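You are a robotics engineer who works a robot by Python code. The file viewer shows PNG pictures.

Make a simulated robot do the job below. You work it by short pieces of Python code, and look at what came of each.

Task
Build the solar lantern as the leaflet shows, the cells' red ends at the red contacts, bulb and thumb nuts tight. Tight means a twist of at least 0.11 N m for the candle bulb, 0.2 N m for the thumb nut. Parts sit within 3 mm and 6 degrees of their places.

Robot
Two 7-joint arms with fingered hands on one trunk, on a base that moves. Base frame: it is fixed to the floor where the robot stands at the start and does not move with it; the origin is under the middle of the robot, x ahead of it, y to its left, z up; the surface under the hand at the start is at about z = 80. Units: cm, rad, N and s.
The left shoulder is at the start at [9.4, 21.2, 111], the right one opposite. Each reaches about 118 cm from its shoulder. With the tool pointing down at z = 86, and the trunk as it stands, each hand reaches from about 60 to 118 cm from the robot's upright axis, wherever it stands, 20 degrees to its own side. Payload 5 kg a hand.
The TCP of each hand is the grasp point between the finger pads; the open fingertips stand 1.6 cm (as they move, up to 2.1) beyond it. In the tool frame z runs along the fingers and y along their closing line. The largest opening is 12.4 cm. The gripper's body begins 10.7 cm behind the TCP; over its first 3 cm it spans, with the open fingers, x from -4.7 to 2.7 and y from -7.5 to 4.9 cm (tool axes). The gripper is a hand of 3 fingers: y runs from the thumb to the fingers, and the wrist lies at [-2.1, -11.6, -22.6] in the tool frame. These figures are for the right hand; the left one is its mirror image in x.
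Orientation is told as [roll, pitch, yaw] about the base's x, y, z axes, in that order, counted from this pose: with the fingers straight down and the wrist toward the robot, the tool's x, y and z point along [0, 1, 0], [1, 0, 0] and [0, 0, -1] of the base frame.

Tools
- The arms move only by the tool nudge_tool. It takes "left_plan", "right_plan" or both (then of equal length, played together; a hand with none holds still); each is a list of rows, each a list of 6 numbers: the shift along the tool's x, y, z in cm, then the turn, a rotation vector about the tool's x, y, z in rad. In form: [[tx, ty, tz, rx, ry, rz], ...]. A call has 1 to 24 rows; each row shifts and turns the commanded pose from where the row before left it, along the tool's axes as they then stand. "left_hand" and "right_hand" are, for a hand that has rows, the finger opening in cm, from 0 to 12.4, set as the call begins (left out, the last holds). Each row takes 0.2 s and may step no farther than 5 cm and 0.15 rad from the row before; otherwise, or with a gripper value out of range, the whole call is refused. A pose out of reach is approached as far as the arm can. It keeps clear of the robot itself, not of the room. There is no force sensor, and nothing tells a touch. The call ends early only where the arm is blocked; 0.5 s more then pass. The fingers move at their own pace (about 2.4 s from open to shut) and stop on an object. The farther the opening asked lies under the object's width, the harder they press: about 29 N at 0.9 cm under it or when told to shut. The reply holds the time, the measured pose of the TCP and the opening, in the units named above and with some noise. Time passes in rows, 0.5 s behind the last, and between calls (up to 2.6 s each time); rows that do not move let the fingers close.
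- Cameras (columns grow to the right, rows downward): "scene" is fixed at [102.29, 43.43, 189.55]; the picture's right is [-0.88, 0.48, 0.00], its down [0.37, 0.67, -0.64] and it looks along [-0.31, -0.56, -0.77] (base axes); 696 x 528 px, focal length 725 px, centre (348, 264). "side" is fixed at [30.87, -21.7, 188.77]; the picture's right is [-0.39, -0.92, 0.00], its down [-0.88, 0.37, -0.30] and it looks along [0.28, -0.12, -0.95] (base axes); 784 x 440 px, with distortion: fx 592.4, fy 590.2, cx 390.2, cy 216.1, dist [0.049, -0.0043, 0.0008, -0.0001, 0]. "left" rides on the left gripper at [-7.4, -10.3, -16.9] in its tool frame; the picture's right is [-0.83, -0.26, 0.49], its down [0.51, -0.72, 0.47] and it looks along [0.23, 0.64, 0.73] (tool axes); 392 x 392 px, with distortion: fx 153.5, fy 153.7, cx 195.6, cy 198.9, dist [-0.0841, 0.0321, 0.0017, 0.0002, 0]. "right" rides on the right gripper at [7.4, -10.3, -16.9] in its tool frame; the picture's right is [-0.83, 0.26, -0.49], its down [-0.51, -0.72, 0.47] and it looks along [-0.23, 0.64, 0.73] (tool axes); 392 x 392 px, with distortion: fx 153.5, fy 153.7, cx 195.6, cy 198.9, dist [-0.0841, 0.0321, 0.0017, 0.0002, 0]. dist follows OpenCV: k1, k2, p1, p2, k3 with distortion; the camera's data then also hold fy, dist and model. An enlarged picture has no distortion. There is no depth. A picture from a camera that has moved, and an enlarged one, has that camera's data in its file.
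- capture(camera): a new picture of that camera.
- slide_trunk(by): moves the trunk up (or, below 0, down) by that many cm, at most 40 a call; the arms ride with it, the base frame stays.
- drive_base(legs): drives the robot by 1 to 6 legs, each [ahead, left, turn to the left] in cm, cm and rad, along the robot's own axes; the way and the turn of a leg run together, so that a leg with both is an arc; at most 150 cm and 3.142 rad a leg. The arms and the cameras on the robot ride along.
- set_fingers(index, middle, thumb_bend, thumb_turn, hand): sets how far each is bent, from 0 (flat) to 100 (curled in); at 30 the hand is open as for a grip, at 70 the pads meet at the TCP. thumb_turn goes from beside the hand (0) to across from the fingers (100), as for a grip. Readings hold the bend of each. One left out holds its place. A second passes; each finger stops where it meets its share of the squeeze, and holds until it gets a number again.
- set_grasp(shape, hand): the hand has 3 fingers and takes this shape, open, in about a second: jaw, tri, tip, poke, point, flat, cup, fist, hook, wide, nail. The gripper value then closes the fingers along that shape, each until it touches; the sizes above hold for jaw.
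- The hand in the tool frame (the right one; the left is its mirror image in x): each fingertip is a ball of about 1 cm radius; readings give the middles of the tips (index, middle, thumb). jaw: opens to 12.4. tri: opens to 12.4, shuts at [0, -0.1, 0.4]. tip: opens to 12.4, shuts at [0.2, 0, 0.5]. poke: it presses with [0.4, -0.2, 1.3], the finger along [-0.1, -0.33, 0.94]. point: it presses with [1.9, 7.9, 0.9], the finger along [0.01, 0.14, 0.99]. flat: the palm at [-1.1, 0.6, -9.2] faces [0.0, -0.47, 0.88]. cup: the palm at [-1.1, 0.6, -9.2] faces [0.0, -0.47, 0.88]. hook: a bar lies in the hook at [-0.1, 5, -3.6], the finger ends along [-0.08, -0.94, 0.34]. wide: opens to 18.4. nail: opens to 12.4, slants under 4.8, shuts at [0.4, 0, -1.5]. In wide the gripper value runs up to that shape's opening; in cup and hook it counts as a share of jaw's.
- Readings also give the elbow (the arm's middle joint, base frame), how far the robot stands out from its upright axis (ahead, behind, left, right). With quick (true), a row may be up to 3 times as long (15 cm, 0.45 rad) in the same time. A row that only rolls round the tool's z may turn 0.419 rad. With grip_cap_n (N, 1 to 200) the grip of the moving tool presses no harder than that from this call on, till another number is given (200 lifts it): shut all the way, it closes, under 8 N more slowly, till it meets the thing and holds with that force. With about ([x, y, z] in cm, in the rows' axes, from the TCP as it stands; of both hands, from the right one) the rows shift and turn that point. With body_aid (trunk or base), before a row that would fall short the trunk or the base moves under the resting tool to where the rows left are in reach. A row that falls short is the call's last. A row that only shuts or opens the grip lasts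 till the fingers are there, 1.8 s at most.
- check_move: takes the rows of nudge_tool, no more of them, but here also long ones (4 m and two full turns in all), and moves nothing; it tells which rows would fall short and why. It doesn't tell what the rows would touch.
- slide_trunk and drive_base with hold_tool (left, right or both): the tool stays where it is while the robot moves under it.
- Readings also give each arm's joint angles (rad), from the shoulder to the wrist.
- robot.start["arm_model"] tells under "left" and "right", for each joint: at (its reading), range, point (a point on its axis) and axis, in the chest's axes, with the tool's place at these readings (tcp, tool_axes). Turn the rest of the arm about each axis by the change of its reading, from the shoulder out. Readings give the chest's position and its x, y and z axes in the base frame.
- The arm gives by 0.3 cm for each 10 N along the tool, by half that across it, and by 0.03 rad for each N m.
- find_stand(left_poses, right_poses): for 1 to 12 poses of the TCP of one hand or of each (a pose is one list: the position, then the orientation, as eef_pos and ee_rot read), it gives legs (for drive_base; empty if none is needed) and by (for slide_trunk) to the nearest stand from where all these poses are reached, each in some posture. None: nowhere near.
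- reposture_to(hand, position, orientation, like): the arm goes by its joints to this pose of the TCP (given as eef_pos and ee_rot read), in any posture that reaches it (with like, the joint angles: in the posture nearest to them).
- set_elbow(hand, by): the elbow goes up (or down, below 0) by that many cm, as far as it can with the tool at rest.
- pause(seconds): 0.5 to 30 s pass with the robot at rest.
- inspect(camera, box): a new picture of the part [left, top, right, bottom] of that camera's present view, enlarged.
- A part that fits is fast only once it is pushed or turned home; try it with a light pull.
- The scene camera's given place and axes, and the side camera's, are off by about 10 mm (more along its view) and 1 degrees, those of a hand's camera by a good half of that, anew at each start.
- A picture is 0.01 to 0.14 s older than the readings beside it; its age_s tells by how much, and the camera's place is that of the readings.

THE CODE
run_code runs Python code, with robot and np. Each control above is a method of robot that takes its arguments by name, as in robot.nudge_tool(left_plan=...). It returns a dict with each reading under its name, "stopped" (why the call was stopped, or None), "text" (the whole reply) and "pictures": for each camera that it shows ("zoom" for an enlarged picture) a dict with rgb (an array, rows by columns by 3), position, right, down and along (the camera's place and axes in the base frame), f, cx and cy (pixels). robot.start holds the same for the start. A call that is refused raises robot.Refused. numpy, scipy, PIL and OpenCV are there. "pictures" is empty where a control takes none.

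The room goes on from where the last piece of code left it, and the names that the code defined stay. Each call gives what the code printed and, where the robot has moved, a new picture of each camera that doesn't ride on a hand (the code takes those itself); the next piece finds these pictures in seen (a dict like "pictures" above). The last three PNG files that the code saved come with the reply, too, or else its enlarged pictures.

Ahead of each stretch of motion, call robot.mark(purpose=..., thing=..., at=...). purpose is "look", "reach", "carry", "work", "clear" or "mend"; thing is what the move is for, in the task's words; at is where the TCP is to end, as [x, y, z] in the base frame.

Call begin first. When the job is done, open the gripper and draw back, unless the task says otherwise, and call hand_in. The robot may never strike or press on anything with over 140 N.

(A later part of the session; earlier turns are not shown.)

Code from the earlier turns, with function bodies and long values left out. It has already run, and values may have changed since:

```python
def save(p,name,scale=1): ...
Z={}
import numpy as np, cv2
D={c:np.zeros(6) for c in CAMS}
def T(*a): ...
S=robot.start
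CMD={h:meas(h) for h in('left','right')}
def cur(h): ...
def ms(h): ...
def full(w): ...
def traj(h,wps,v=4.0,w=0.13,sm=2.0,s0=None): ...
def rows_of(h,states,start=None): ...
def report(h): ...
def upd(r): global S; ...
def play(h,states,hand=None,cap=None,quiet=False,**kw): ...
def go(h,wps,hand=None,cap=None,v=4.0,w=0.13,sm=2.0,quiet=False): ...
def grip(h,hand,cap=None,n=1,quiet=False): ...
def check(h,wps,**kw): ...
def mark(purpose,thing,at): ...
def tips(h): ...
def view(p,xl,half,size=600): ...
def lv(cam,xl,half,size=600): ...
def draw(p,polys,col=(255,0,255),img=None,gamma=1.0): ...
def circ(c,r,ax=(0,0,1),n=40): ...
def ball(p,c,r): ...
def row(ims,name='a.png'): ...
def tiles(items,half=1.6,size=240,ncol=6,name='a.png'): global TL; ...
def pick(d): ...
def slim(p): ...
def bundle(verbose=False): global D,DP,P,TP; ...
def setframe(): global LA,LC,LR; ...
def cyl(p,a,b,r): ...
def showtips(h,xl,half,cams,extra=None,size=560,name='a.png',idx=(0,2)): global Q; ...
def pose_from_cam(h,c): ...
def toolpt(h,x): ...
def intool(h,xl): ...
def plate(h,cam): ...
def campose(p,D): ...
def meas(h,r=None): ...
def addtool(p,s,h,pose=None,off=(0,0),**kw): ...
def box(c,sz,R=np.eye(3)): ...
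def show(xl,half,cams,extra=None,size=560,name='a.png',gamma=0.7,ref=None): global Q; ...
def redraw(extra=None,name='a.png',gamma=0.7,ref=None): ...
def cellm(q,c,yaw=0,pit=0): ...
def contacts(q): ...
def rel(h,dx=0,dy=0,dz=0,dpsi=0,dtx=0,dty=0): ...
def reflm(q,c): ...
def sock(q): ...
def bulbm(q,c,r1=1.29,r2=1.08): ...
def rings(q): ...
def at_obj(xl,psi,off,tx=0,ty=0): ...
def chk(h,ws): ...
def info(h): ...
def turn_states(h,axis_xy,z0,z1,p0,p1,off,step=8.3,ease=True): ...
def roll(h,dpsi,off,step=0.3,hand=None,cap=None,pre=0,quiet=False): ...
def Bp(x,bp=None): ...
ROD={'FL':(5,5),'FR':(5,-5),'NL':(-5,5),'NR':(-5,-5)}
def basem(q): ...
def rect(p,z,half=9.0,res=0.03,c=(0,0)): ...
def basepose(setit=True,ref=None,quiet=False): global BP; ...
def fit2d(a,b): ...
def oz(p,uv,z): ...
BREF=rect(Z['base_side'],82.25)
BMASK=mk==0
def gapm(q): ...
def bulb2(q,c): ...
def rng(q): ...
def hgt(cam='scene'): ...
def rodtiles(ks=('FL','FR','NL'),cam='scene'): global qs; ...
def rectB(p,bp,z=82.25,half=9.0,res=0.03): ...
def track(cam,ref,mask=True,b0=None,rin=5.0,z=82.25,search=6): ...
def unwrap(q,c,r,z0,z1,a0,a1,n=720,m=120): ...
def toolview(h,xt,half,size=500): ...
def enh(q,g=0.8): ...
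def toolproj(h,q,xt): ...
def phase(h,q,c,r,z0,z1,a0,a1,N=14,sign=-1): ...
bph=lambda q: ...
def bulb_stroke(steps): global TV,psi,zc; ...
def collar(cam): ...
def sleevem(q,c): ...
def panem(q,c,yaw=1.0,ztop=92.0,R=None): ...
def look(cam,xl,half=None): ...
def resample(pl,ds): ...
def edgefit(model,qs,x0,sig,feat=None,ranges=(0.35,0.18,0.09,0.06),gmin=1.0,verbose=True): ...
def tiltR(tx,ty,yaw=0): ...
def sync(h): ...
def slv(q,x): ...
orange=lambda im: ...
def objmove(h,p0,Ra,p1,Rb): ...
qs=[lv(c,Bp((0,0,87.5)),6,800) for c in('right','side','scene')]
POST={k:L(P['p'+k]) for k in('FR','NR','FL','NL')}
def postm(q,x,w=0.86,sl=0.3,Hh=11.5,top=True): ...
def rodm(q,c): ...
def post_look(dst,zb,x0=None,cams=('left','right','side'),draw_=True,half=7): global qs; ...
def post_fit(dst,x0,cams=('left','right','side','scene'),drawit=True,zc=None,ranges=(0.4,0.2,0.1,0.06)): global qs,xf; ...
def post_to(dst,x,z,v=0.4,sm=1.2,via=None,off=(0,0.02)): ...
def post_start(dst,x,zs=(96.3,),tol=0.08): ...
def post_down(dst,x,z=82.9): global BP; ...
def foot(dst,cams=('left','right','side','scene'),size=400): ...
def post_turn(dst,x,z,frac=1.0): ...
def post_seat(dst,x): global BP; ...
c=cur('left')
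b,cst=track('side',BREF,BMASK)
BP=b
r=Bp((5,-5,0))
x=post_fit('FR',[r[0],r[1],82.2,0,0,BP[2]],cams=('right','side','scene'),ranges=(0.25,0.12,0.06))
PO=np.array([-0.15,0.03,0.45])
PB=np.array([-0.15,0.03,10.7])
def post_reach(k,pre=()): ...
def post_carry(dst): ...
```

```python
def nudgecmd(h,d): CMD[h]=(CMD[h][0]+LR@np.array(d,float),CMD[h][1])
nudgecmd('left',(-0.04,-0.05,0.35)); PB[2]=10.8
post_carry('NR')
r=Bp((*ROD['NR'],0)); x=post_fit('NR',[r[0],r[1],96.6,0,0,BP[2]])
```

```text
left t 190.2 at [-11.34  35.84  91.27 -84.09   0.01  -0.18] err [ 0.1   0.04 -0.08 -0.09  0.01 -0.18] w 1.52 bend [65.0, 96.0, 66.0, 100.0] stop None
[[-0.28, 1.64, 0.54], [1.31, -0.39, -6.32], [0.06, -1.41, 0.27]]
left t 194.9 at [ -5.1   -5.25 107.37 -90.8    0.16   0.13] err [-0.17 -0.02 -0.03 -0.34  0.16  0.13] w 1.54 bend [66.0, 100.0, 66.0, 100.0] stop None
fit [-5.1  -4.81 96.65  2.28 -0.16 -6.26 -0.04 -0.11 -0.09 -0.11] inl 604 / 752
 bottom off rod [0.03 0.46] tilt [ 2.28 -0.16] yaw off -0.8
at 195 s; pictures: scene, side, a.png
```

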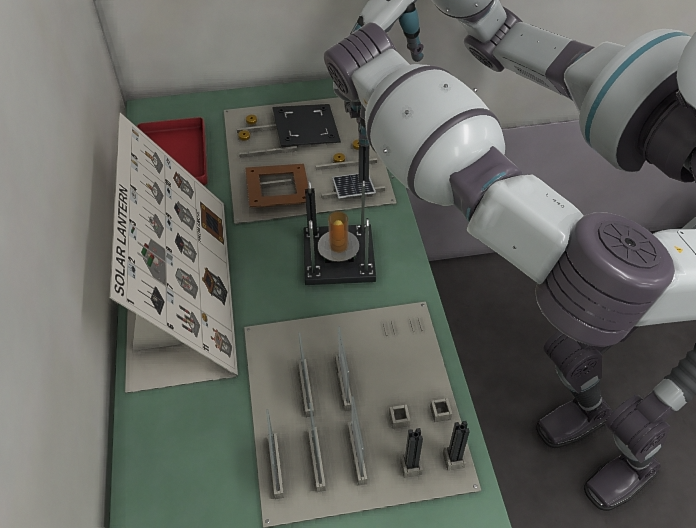

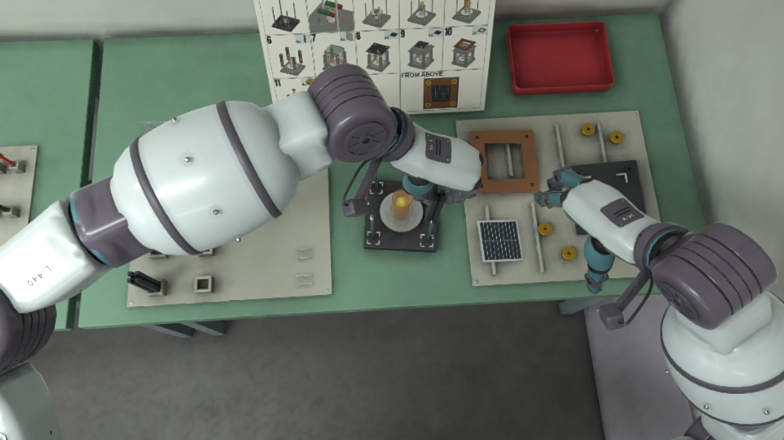

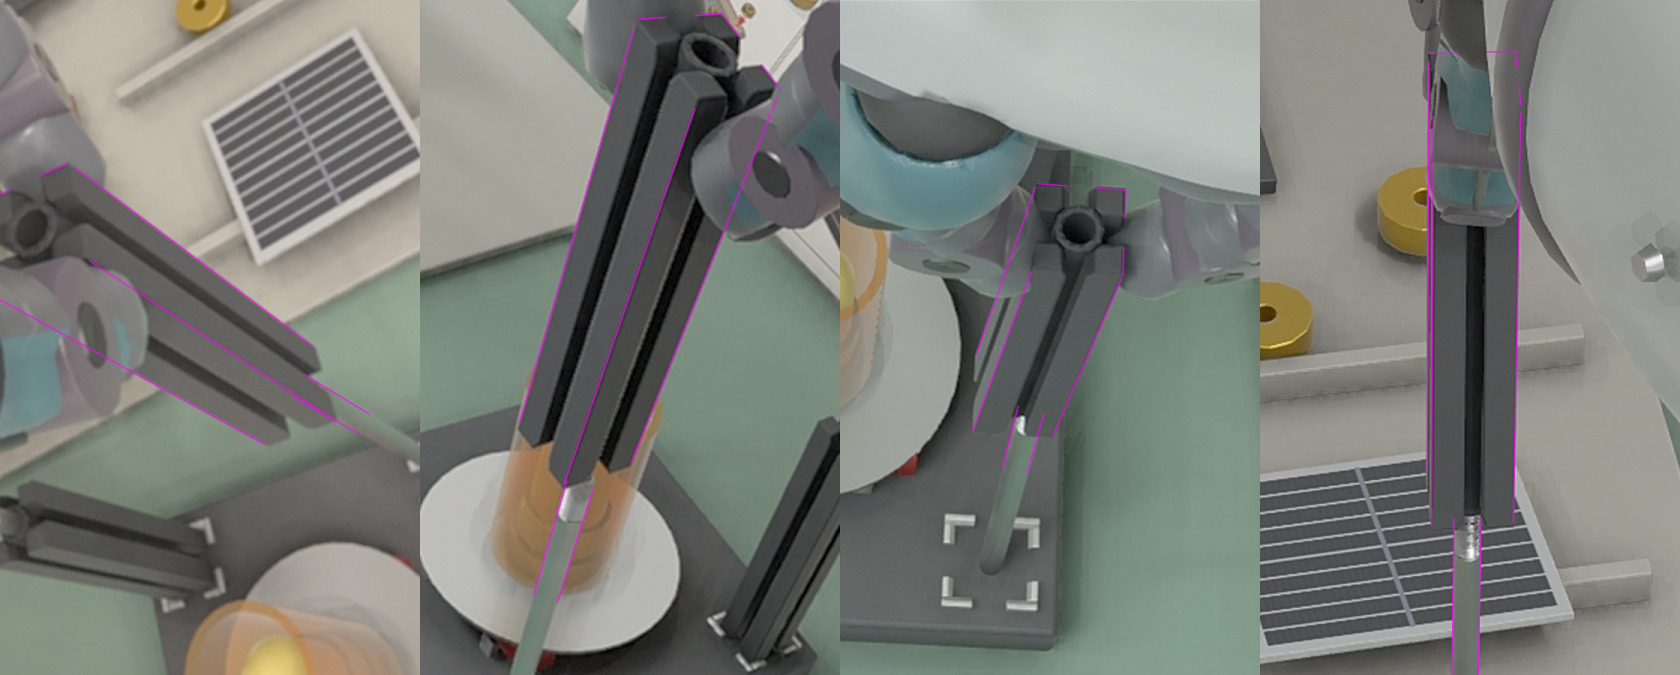

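```python
def post_start(dst,x,zs=(96.42,96.33),tol=0.085,show_=False):
    for i,z in enumerate(zs):
        xx=x.copy()
        if i>0: xx[3:5]*=0.7*(abs(xx[3:5])>0.25); xx[5]=BP[2]+(0 if abs(x[5]-BP[2])<1.3 else 0.7*(x[5]-BP[2]))
        x0=post_to(dst,xx,z,sm=1.2,off=(-0.06,0.02) if i==0 else (0,0.02)); x0[0]=Bp((*ROD[dst],0))[0]; x=post_fit(dst,x0,drawit=False,ranges=(0.25,0.12,0.06))
        if np.linalg.norm(x[:2]-x0[:2])<tol:
            xx=x.copy(); xx[3:5]=0; xx[5]=BP[2]
            x0=post_to(dst,xx,94.8,v=0.35); x=post_fit(dst,x0,ranges=(0.3,0.15,0.06),drawit=show_); print(track('side',BREF,BMASK)); return x,True
    post_fit(dst,x0); return x,False
x,ok=post_start('NR',x)
if ok and abs(x[2]-94.85)<0.25 and np.linalg.norm(x[:2]-Bp((*ROD['NR'],0))[:2])<0.12:
    x=post_down('NR',x); foot('NR',('left','right','side'))
```

```text
left t 195.7 at [ -5.06  -5.15 107.15 -89.72  -2.12  -0.12] err [-0.07  0.1  -0.03 -0.05  0.16 -0.25] w 1.54 bend [66.0, 100.0, 66.0, 100.0] stop None
fit [-5.15 -5.18 96.35  0.14  0.04 -5.52 -0.08 -0.16 -0.09 -0.11] inl 579 / 752
 bottom off rod [-0.02  0.08] tilt [0.14 0.04] yaw off -0.1
left t 197.3 at [ -5.03  -5.23 105.52 -89.78  -2.14  -0.07] err [-0.06  0.08 -0.1  -0.11  0.14 -0.2 ] w 1.38 bend [66.0, 100.0, 66.0, 100.0] stop None
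fit [-5.18 -5.38 94.75 -1.1   0.19 -5.98 -0.08  0.03 -0.1  -0.1 ] inl 579 / 752
 bottom off rod [-0.05 -0.11] tilt [-1.1   0.19] yaw off -0.5
(array([ 0.322, -0.762, -5.481]), np.float64(0.26))
at 197 s; pictures: scene, side, 1010_zoom.png, 1012_zoom.png, 1014_zoom.png
```

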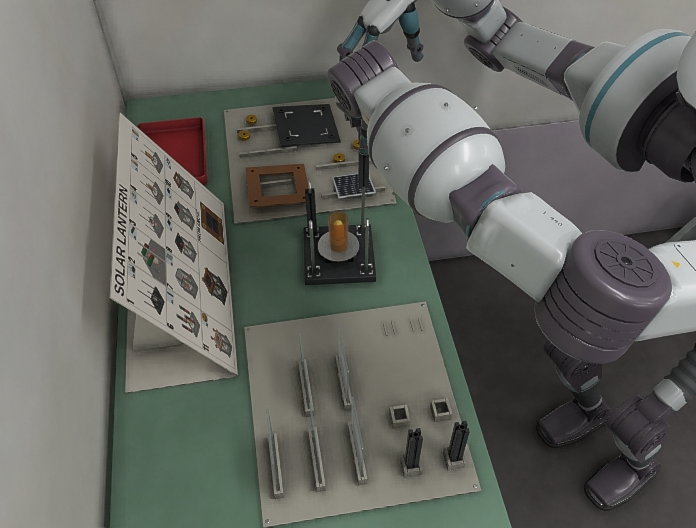

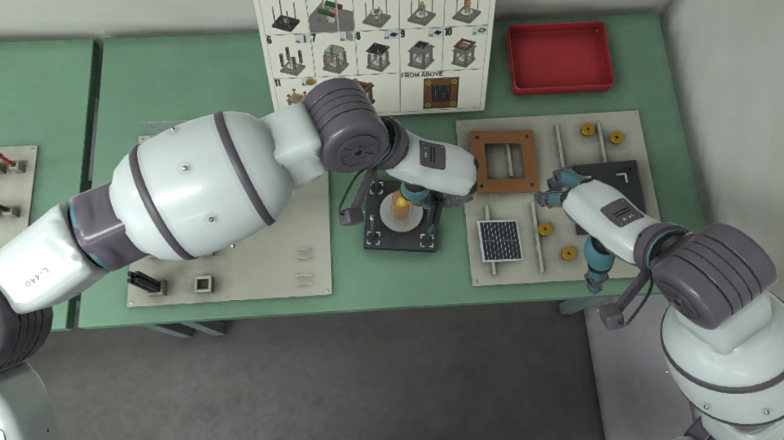

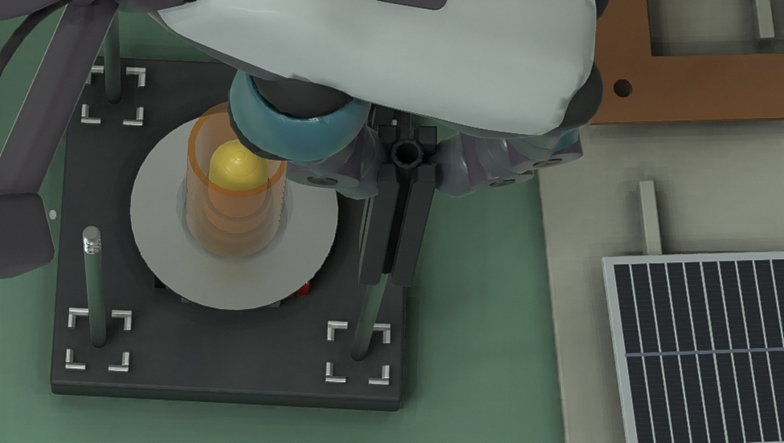

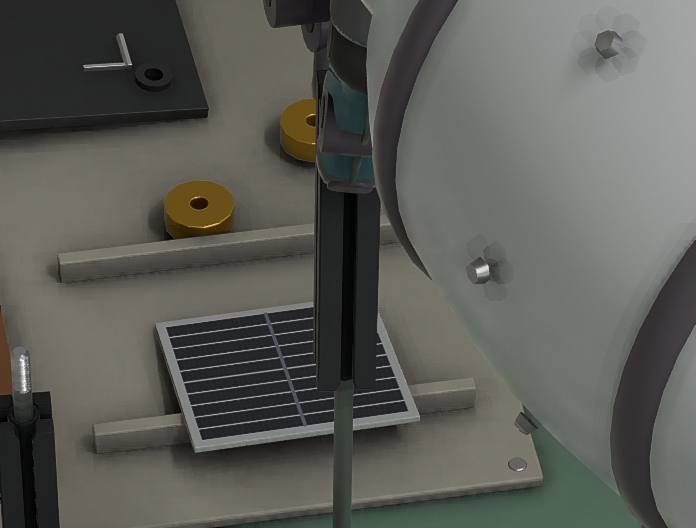

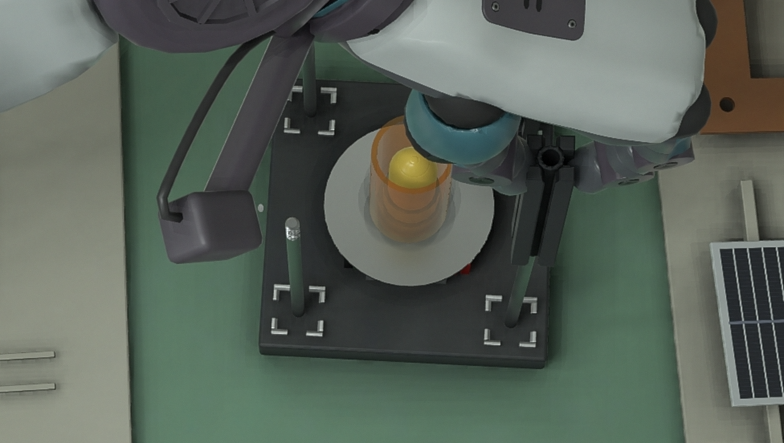

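```python
def blank(): save(np.zeros((8,8,3)),'a.png')
def post_down(dst,x,z=82.75):
    global BP
    dy=float(np.clip(-(x[5]-BP[2]),-3,3))*0.8; a=tiltR(x[3],x[4])[:,2]; sh=np.clip(-a[:2]*9*0.8,-0.25,0.25)
    go('left',[rel('left',sh[0],sh[1],-1.5),rel('left',sh[0],sh[1],z-x[2],dy)],v=1.1,sm=2)
    b,c=track('side',BREF,BMASK); print('base',b,c)
    if c<0.4: BP=b
    r=Bp((*ROD[dst],0)); return post_fit(dst,[r[0],r[1],z,0,0,BP[2]],ranges=(0.25,0.12,0.06),drawit=False)
x=post_down('NR',x); foot('NR',('left','right','side'))
```

```text
left t 200.4 at [ -5.09  -5.42  93.5  -89.77  -2.1   -0.13] err [-0.1   0.02 -0.13 -0.51  0.17 -0.26] w 1.41 bend [66.0, 100.0, 66.0, 100.0] stop None
base [ 0.323 -0.761 -5.456] 0.36
fit [-5.15 -5.33 82.8   0.1  -0.14 -6.86  0.    0.03 -0.14 -0.08] inl 380 / 592
 bottom off rod [-0.02 -0.07] tilt [ 0.1  -0.14] yaw off -1.4
at 200 s; pictures: scene, side, a.png
```

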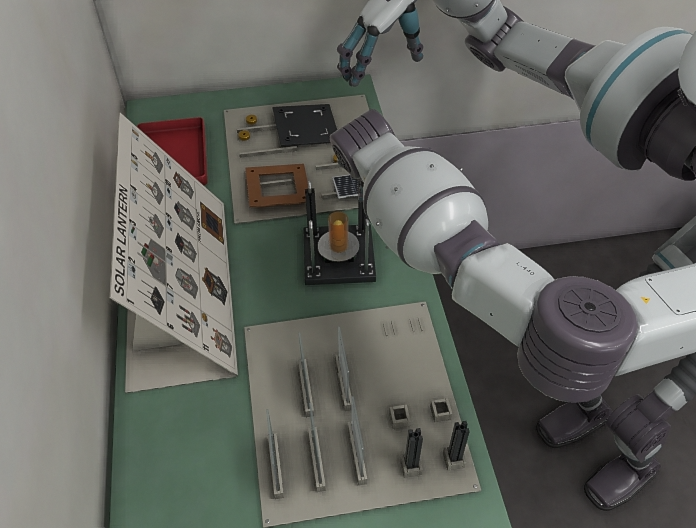

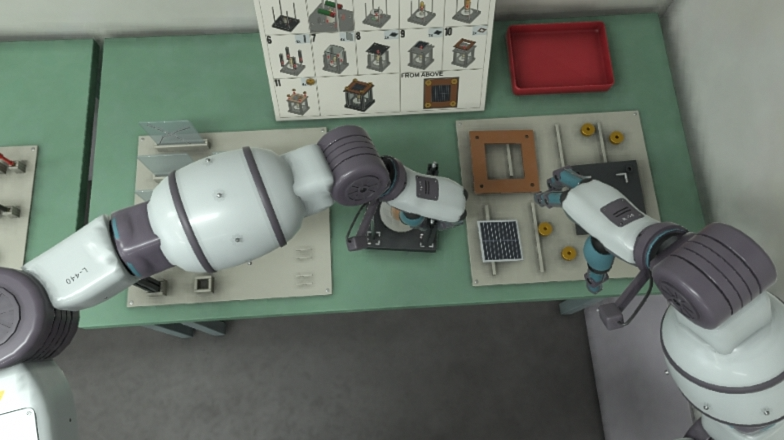

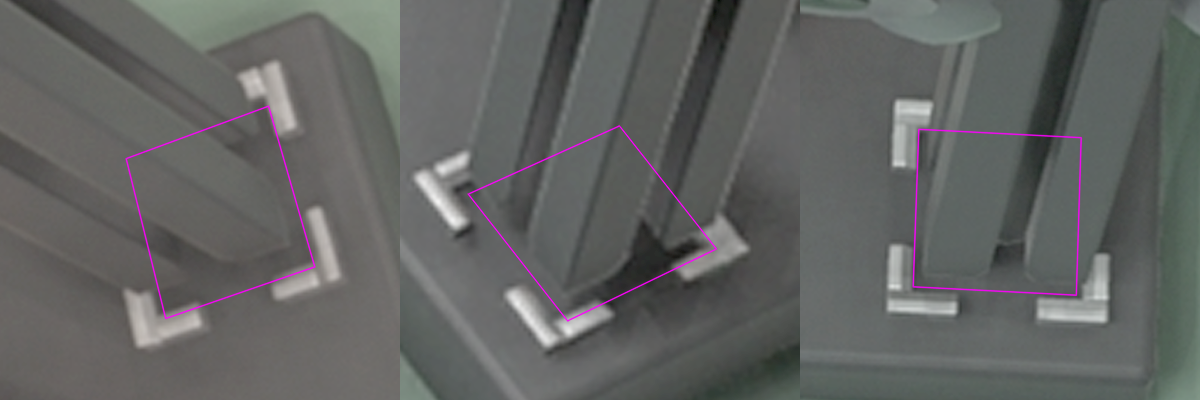

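```python
def post_release(dst):
    mark('clear','corner post',(*Bp((*ROD[dst],0))[:2],100))
    play('left',[rel('left',0,0,0.1)],hand=3.4,quiet=True)
    c=cur('left'); return [(c[0],c[1],99.5,c[3]),(c[0]-1,c[1]+9,101.5,c[3])]
x=post_seat('NR',x)
assert x[2]<82.32 and abs(x[5]-BP[2])<4
pre=post_release('NR')
g=post_reach('FL',pre)
b,cst=track('side',BREF,BMASK); print(b,cst); BP=b
r=Bp((*ROD['NR'],0)); post_fit('NR',[r[0],r[1],82.2,0,0,BP[2]],cams=('right','side','scene'),ranges=(0.25,0.12,0.06),drawit=False)
show(POST['FL']-[0,0,1],4,['left','side'],extra=lambda q:postm(q,[*(POST['FL']-[0,0,11.5]),0,0,1]),size=400)
```

```text
left t 201.3 at [ -5.16  -5.5   92.99 -88.25  -2.11  -0.03] err [-0.17 -0.05  0.11 -0.11  0.17 -0.16] w 1.41 bend [66.0, 100.0, 66.0, 100.0] stop None
base [ 0.318 -0.769 -5.511] 0.38
fit [-5.18 -5.34 82.13  0.1   0.01 -5.95  0.03 -0.09 -0.1  -0.12] inl 382 / 592
 bottom off rod [-0.05 -0.07] tilt [0.1  0.01] yaw off -0.5
left t 206.8 at [ -4.59  44.33  90.92 -84.36   0.33   0.2 ] err [-0.04 -0.15 -0.08 -0.36  0.33  0.2 ] w 3.61 bend [58.0, 93.0, 58.0, 100.0] stop None
[ 0.029  0.045 -1.57 ]
[ 0.324 -0.766 -5.468] 0.1
fit [-5.15 -5.39 82.24 -0.09 -0.06 -7.58 -0.17 -0.06] inl 302 / 444
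 bottom off rod [-0.02 -0.12] tilt [-0.09 -0.06] yaw off -2.1
at 207 s; pictures: scene, side, a.png
```

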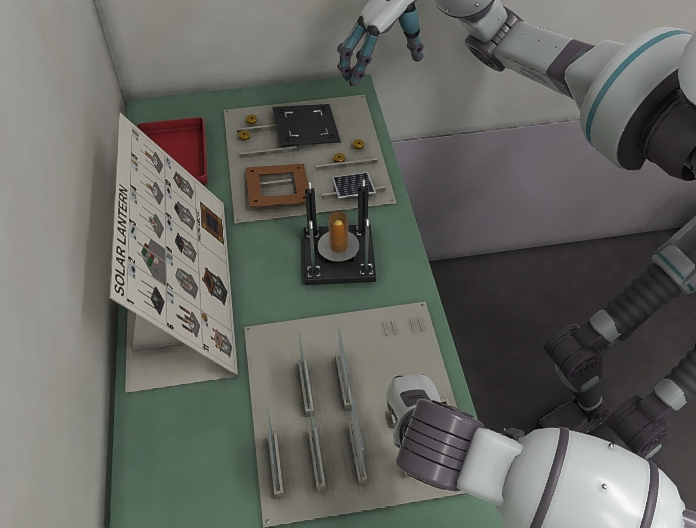

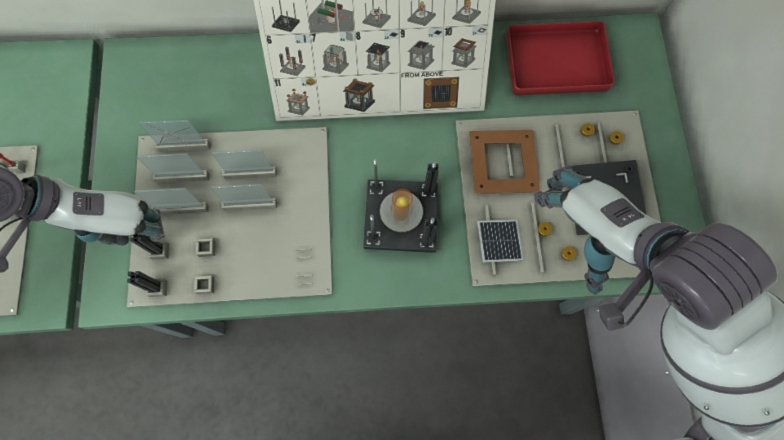

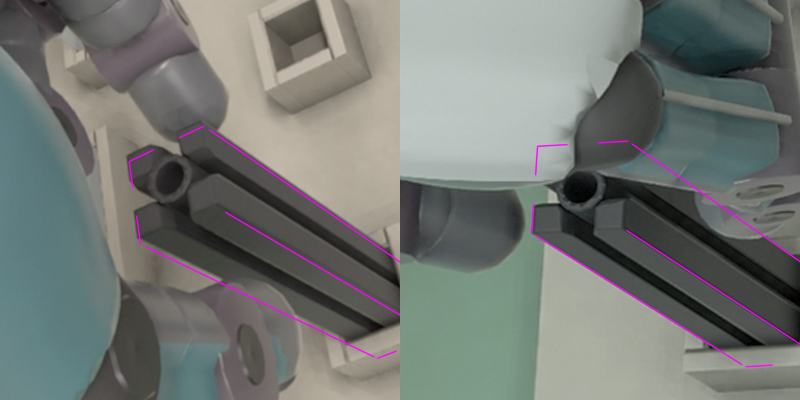

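```python
PB[2]=10.45
post_carry('FL')
r=Bp((*ROD['FL'],0)); x=post_fit('FL',[r[0],r[1]+0.15,96.6,1,0,BP[2]])
```

```text
left t 208.7 at [ -4.59  44.33  90.91 -84.36   0.26   0.19] err [-0.04 -0.15 -0.09 -0.36  0.26  0.19] w 1.64 bend [68.0, 96.0, 65.0, 100.0] stop None
[[-0.31, 1.24, 0.33], [1.15, -0.47, -6.28], [0.0, -1.72, 0.31]]
left t 213.5 at [  5.98   3.76 107.08 -90.77   0.02   0.17] err [ 0.01 -0.    0.03 -0.31  0.02  0.17] w 1.18 bend [67.0, 100.0, 66.0, 100.0] stop None
fit [ 5.64  3.87 96.88 -1.    0.22 -3.82 -0.11  0.1   0.03  0.08] inl 436 / 752
 bottom off rod [-0.14  0.13] tilt [-1.    0.22] yaw off 1.6
at 214 s; pictures: scene, side, a.png
```

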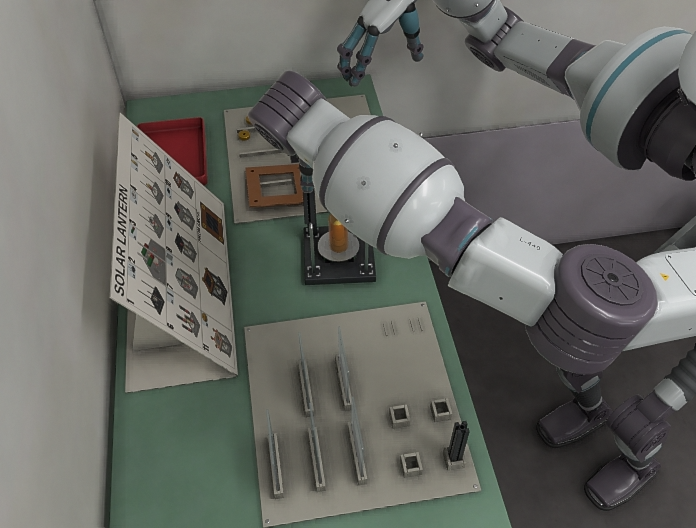

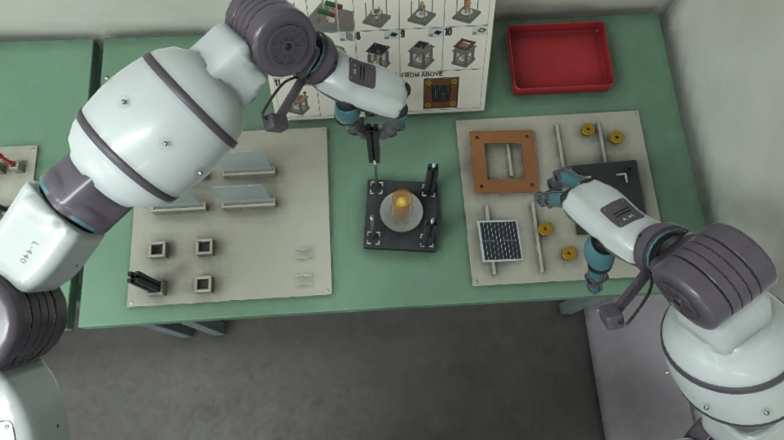

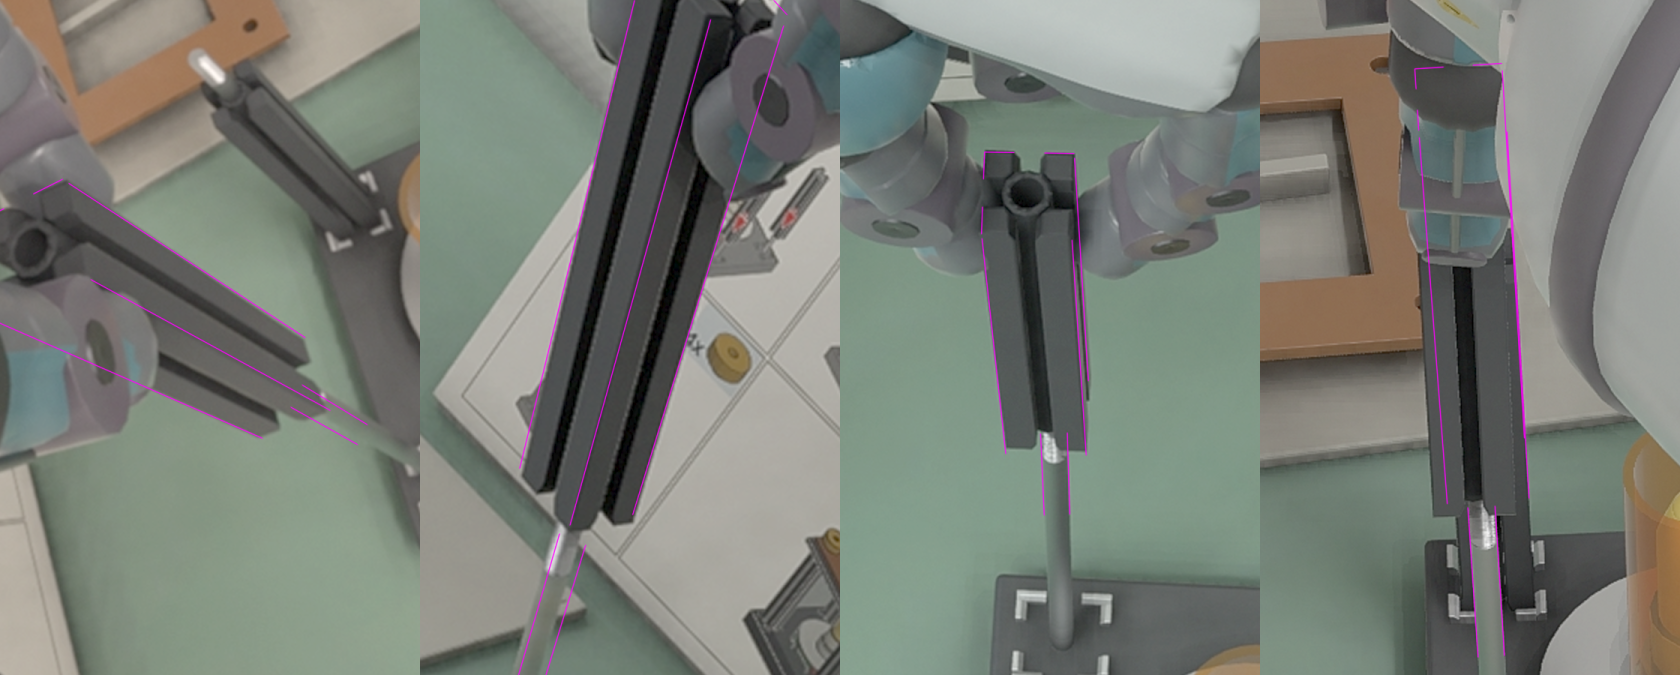

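```python
src9=open('lib9.py').read().replace("    return x\ndef tiltR","    edgefit.inl=int((abs(r)<0.03).sum())\n    return x\ndef tiltR"); open('lib9.py','w').write(src9); exec(src9)
def post_fit(dst,x0,cams=('left','right','side','scene'),drawit=True,zc=None,ranges=(0.4,0.2,0.1,0.06),starts=((0,0),)):
    global qs,xf
    r=Bp((*ROD[dst],96.25)); postm.vis={}; zb=x0[2]
    qs=[lv(c,(r[0],r[1],zb+4.5 if zc is None else zc),7.2,900) for c in cams]; hc=[c for c in cams if c in('left','right')]
    ztop=min(96.0,zb-0.8)
    def model(q,x):
        out=postm(q,x[:6]); out=[o for o in out if not(abs(o[0][2]-x[2])<0.12 and abs(o[1][2]-x[2])<0.12)]
        if ztop>84.5: out+=cyl(q,(r[0],r[1],ztop),(r[0],r[1],max(ztop-5,83)),0.285)[2:]
        if q['cam'] in hc:
            i=6+2*hc.index(q['cam']); R=LR.T@campose(q,D)[1]; out=[np.array(o)+R[:,0]*x[i]+R[:,1]*x[i+1] for o in out]
        return out
    best=None
    for sx,sy in starts:
        xx=np.array(list(x0)+[-0.08,-0.06]*len(hc),float); xx[0]+=sx; xx[1]+=sy; xx[3]+=np.degrees(sy/10.5); xx[4]-=np.degrees(sx/10.5); postm.vis={}
        try: xx=edgefit(model,qs,xx,[.4,.4,.4,2,2,4]+[.04,.04]*len(hc),lambda im:60*np.log(im.mean(2)+15),gmin=0.7,ranges=ranges,verbose=False)
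        except Exception as e: continue
        if best is None or edgefit.inl>best[0]: best=(edgefit.inl,xx,dict(postm.vis))
    xf=best[1]; postm.vis=best[2]
    print(' inl',best[0],'z',xf[2].round(2),'bottom off rod',(xf[:2]-r[:2]).round(2),'tilt',xf[3:5].round(2),'yaw off',round(xf[5]-BP[2],1))
    if drawit: row([cv2.resize(draw(q,model(q,xf),gamma=.6)[:,170:730],None,fx=.65,fy=.65,interpolation=cv2.INTER_AREA) for q in qs])
    return xf[:6]
ST=((0,0),(0.25,0),(-0.25,0),(0,0.35),(0,-0.3))
x=post_fit('FL',[r[0],r[1],96.6,0,0,BP[2]],starts=ST,ranges=(0.25,0.15,0.08,0.05))
```

```text
inl 564 z 96.6 bottom off rod [0.14 0.1 ] tilt [-1.18 -0.41] yaw off -0.7
at 214 s; pictures: a.png
```

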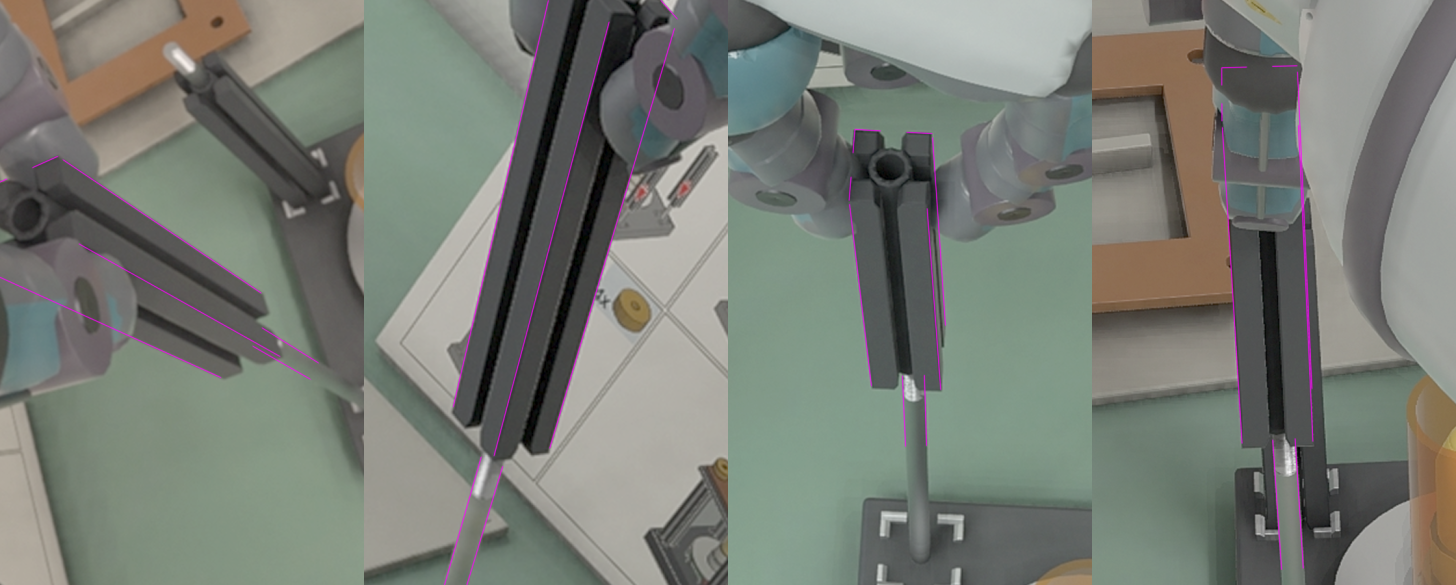

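```python
def post_start(dst,x,zs=(96.42,96.33),tol=0.085,off0=(-0.02,-0.03)):
    for i,z in enumerate(zs):
        xx=x.copy()
        if i>0: xx[3:5]*=0.7*(abs(xx[3:5])>0.25); xx[5]=BP[2]+(0 if abs(x[5]-BP[2])<1.3 else 0.7*(x[5]-BP[2]))
        x0=post_to(dst,xx,z,sm=1.2,off=off0 if i==0 else (0,0)); x0[:2]=Bp((*ROD[dst],0))[:2]; x=post_fit(dst,x0,drawit=False,ranges=(0.2,0.12,0.06),starts=((0,0),(.15,0),(-.15,0)))
        if np.linalg.norm(x[:2]-x0[:2])<tol:
            xx=x.copy(); xx[3:5]=0; xx[5]=BP[2]
            x0=post_to(dst,xx,94.8,v=0.35,off=(0,0)); x=post_fit(dst,x0,ranges=(0.2,0.12,0.06),drawit=False); print(track('side',BREF,BMASK)); return x,True
    post_fit(dst,x0); return x,False
x,ok=post_start('FL',x)
if ok and abs(x[2]-94.8)<0.25 and np.linalg.norm(x[:2]-Bp((*ROD['FL'],0))[:2])<0.15:
    x=post_down('FL',x); foot('FL',('left','right','side'),340)
elif ok: post_fit('FL',x)
```

```text
left t 214.5 at [  5.92   3.36 106.86 -90.15   1.23   0.61] err [ 0.03 -0.06 -0.01 -0.43  0.05  0.18] w 1.0 bend [67.0, 100.0, 66.0, 100.0] stop None
 inl 562 z 96.43 bottom off rod [0.16 0.17] tilt [ 1.4 -0.6] yaw off -1.6
left t 215.4 at [  5.84   3.47 106.83 -88.92  -0.04   0.75] err [ 0.03  0.04  0.06 -0.29 -0.22 -0.1 ] w 1.0 bend [67.0, 100.0, 66.0, 100.0] stop None
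 inl 547 z 96.35 bottom off rod [0.04 0.07] tilt [ 0.4  -0.36] yaw off -0.5
left t 216.9 at [  5.77   3.17 105.14 -88.93   0.09   0.94] err [-0.   -0.18 -0.08 -0.3  -0.08  0.09] w 1.0 bend [67.0, 100.0, 66.0, 100.0] stop None
 inl 568 z 94.71 bottom off rod [-0.02 -0.04] tilt [ 1.3  -0.41] yaw off -0.4
(array([ 0.324, -0.767, -5.457]), np.float64(0.1))
left t 219.9 at [  5.88   3.5   93.28 -88.4    0.05   0.91] err [ 0.05 -0.01  0.02 -0.11 -0.13  0.06] w 1.03 bend [67.0, 100.0, 66.0, 100.0] stop None
base [ 0.325 -0.766 -5.433] 0.16
 inl 378 z 82.82 bottom off rod [-0.02  0.03] tilt [0.02 0.04] yaw off 1.8
at 220 s; pictures: scene, side, a.png
```

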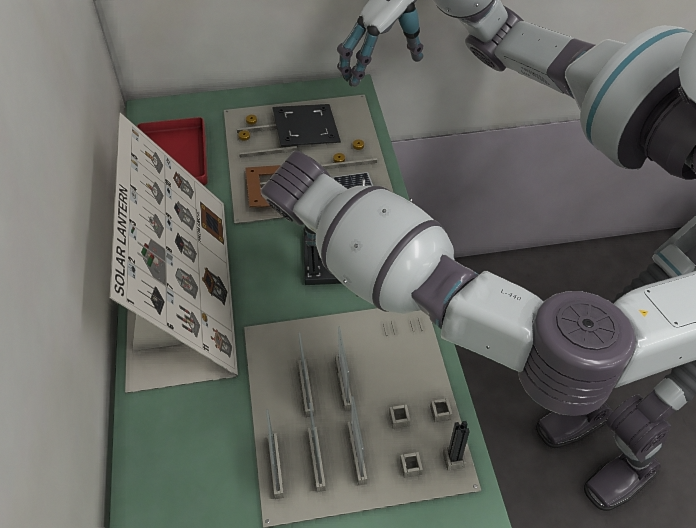

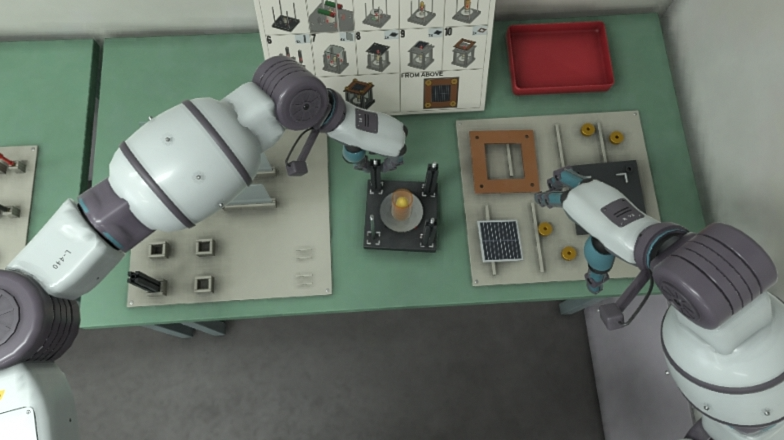

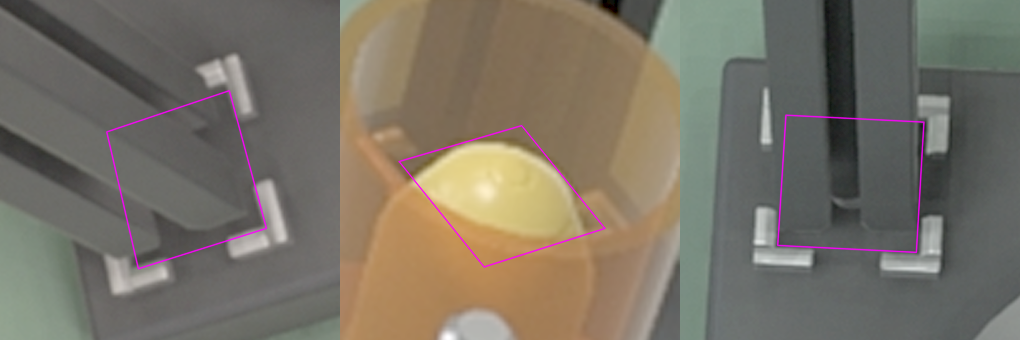

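```python
x=post_seat('FL',x)
assert x[2]<82.32 and abs(x[5]-BP[2])<4
pre=post_release('FL')
g=post_reach('NL',pre)
b,cst=track('side',BREF,BMASK); print(b,cst); BP=b
r=Bp((*ROD['FL'],0)); post_fit('FL',[r[0],r[1],82.2,0,0,BP[2]],cams=('right','side','scene'),ranges=(0.2,0.12,0.06),drawit=False)
d=tips('left')[[0,2]].mean(0)-POST['NL']; assert np.linalg.norm(d[:2])<0.25
post_carry('NL')
r=Bp((*ROD['NL'],0)); x=post_fit('NL',[r[0],r[1],96.6,0,0,BP[2]],starts=ST,ranges=(0.25,0.15,0.08,0.05))
```

```text
left t 220.9 at [  5.77   3.48  92.52 -89.7   -0.02   0.88] err [-0.05 -0.04  0.04  0.01 -0.2   0.03] w 0.99 bend [67.0, 100.0, 66.0, 100.0] stop None
base [ 0.326 -0.762 -5.401] 0.17
 inl 375 z 81.99 bottom off rod [-0.05  0.01] tilt [0.13 0.1 ] yaw off -0.1
left t 226.9 at [-11.25  44.34  91.11 -84.33   0.06   0.07] err [ 0.29 -0.02  0.11 -0.33  0.06  0.07] w 3.51 bend [58.0, 93.0, 58.0, 100.0] stop None
[ 0.392  0.103 -1.327]
[ 0.323 -0.767 -5.469] 0.15
 inl 352 z 82.06 bottom off rod [-0.07 -0.02] tilt [-0.13  0.17] yaw off 1.8
Traceback (most recent call last):
  File "code92", line 8, in <module>
    d=tips('left')[[0,2]].mean(0)-POST['NL']; assert np.linalg.norm(d[:2])<0.25
                                                     ^^^^^^^^^^^^^^^^^^^^^^^^^^
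AssertionError
at 227 s; pictures: scene, side, 1155_zoom.png, 1157_zoom.png, 1159_zoom.png
```

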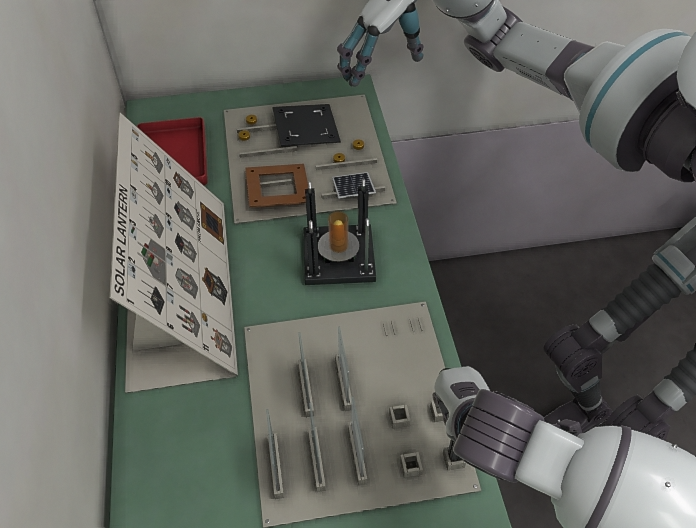

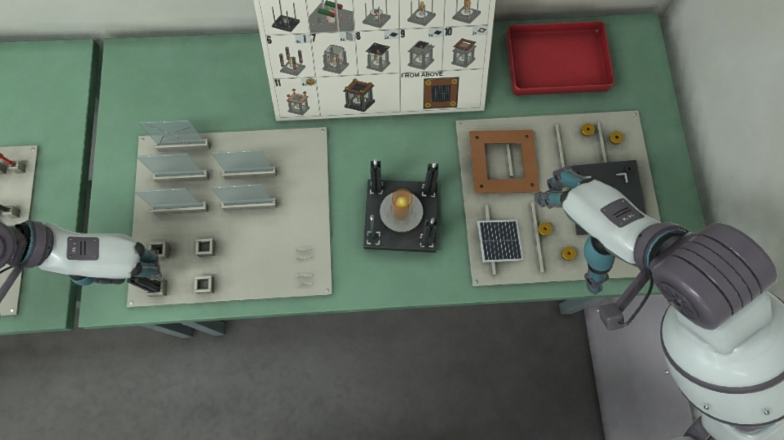

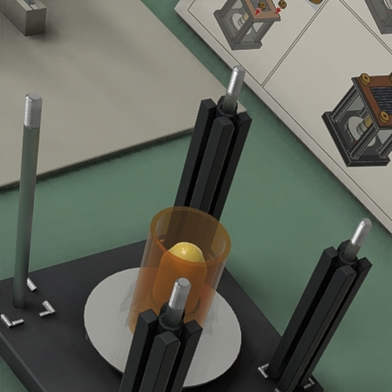

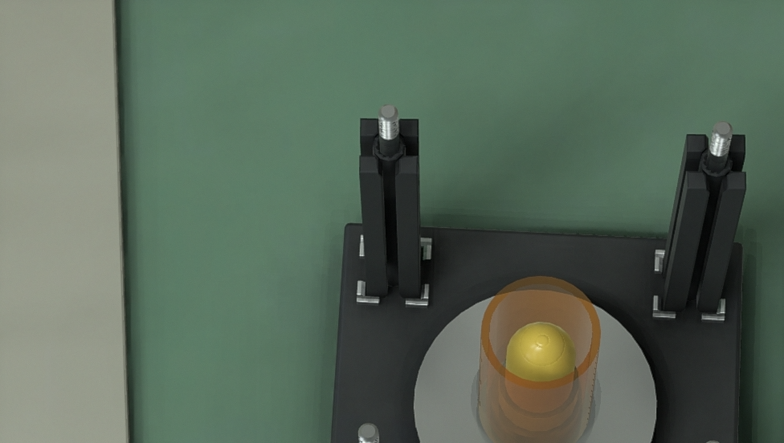

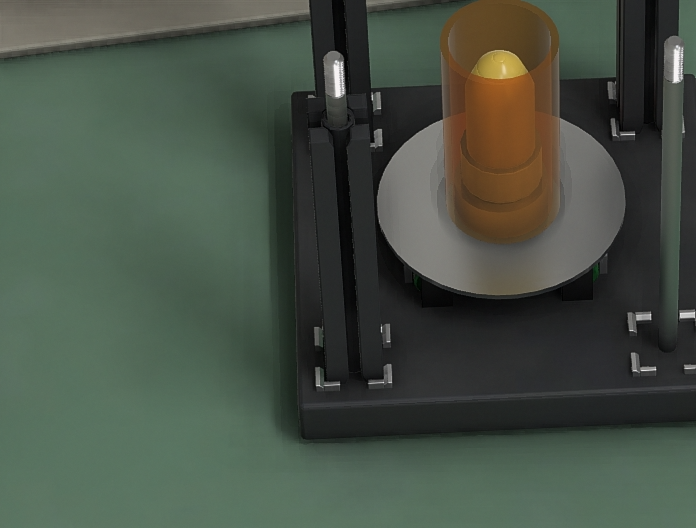

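```python
Z['panesR']=look('side',(6.8,28,86),8); Z['panesL']=look('side',(9.8,41,86),11)
go('left',[rel('left',-0.27,-0.05,0)],v=0.3,sm=1)
PB[2]=10.5
post_carry('NL')
r=Bp((*ROD['NL'],0)); x=post_fit('NL',[r[0],r[1],96.6,0,0,BP[2]],starts=ST,ranges=(0.25,0.15,0.08,0.05))
```

```text
left t 227.5 at [-11.46  44.27  91.12 -84.33  -0.01   0.1 ] err [ 0.35 -0.05  0.12 -0.33 -0.01  0.1 ] w 3.51 bend [58.0, 93.0, 58.0, 100.0] stop None
left t 229.4 at [-11.51  44.27  90.94 -84.29  -0.04   0.09] err [ 0.3  -0.05 -0.06 -0.29 -0.04  0.09] w 1.46 bend [69.0, 97.0, 64.0, 100.0] stop None
[[-0.27, 1.13, 0.41], [1.14, -0.39, -6.46], [-0.01, -1.88, 0.18]]
left t 234.1 at [ -3.82   4.66 107.14 -90.75   0.21   0.02] err [ 0.15 -0.06  0.04 -0.28  0.21  0.02] w 1.09 bend [68.0, 100.0, 64.0, 100.0] stop None
 inl 304 z 96.58 bottom off rod [-0.15 -0.01] tilt [1.03 0.89] yaw off 1.5
at 234 s; pictures: scene, side, a.png
```

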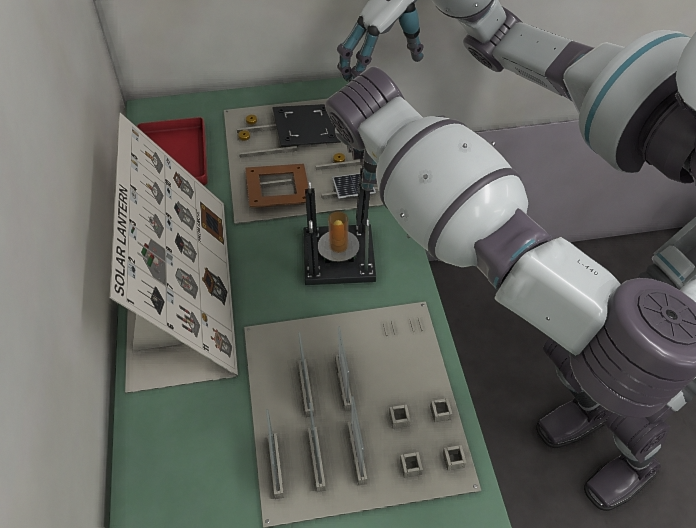

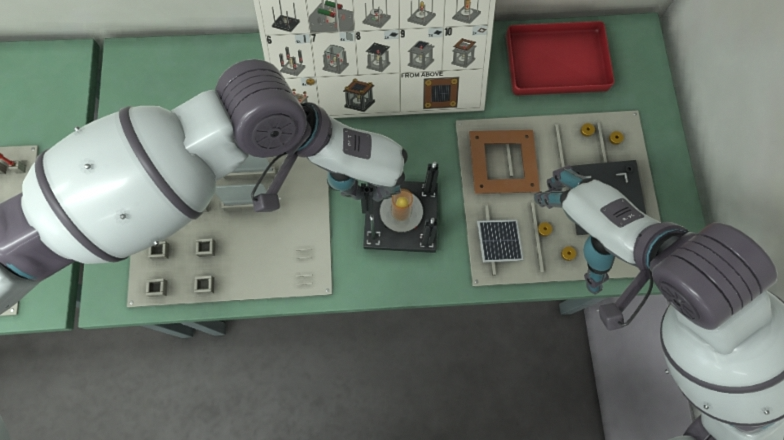

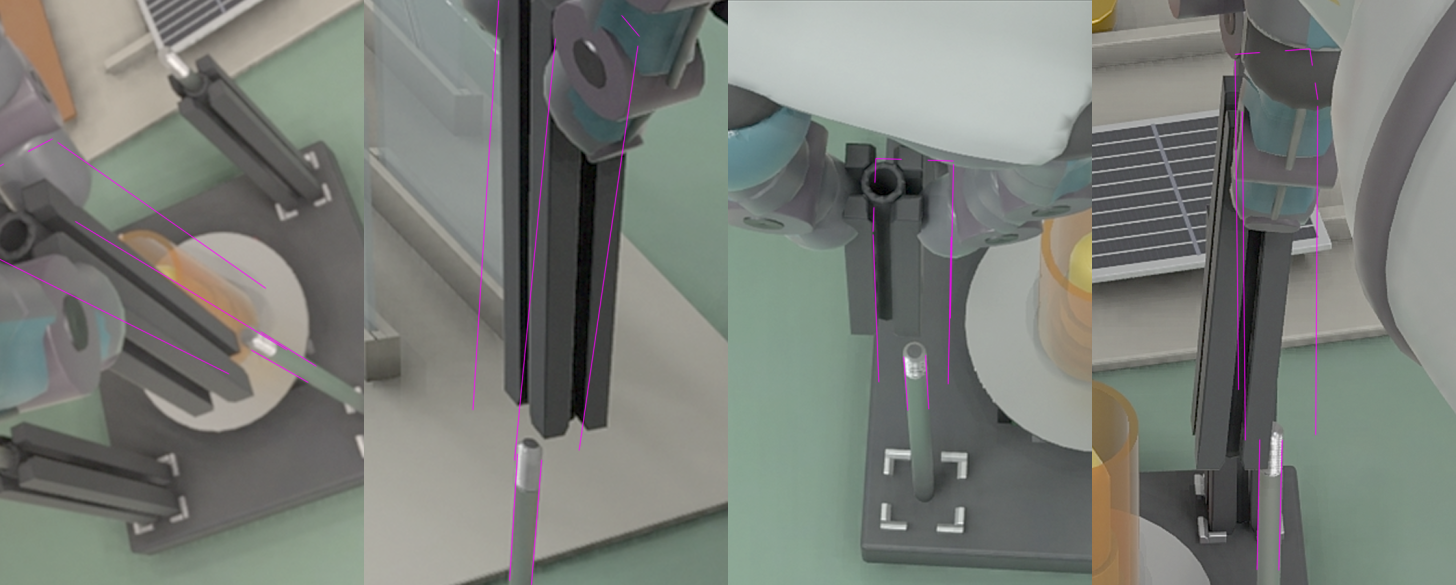

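```python
x=post_fit('NL',[r[0]+0.95,r[1]+0.72,96.6,1.5,-4,BP[2]],starts=ST,ranges=(0.3,0.15,0.08,0.05))
```

```text
inl 557 z 96.51 bottom off rod [1.2  0.64] tilt [ 0.95 -3.79] yaw off 0.4
at 234 s; pictures: a.png
```

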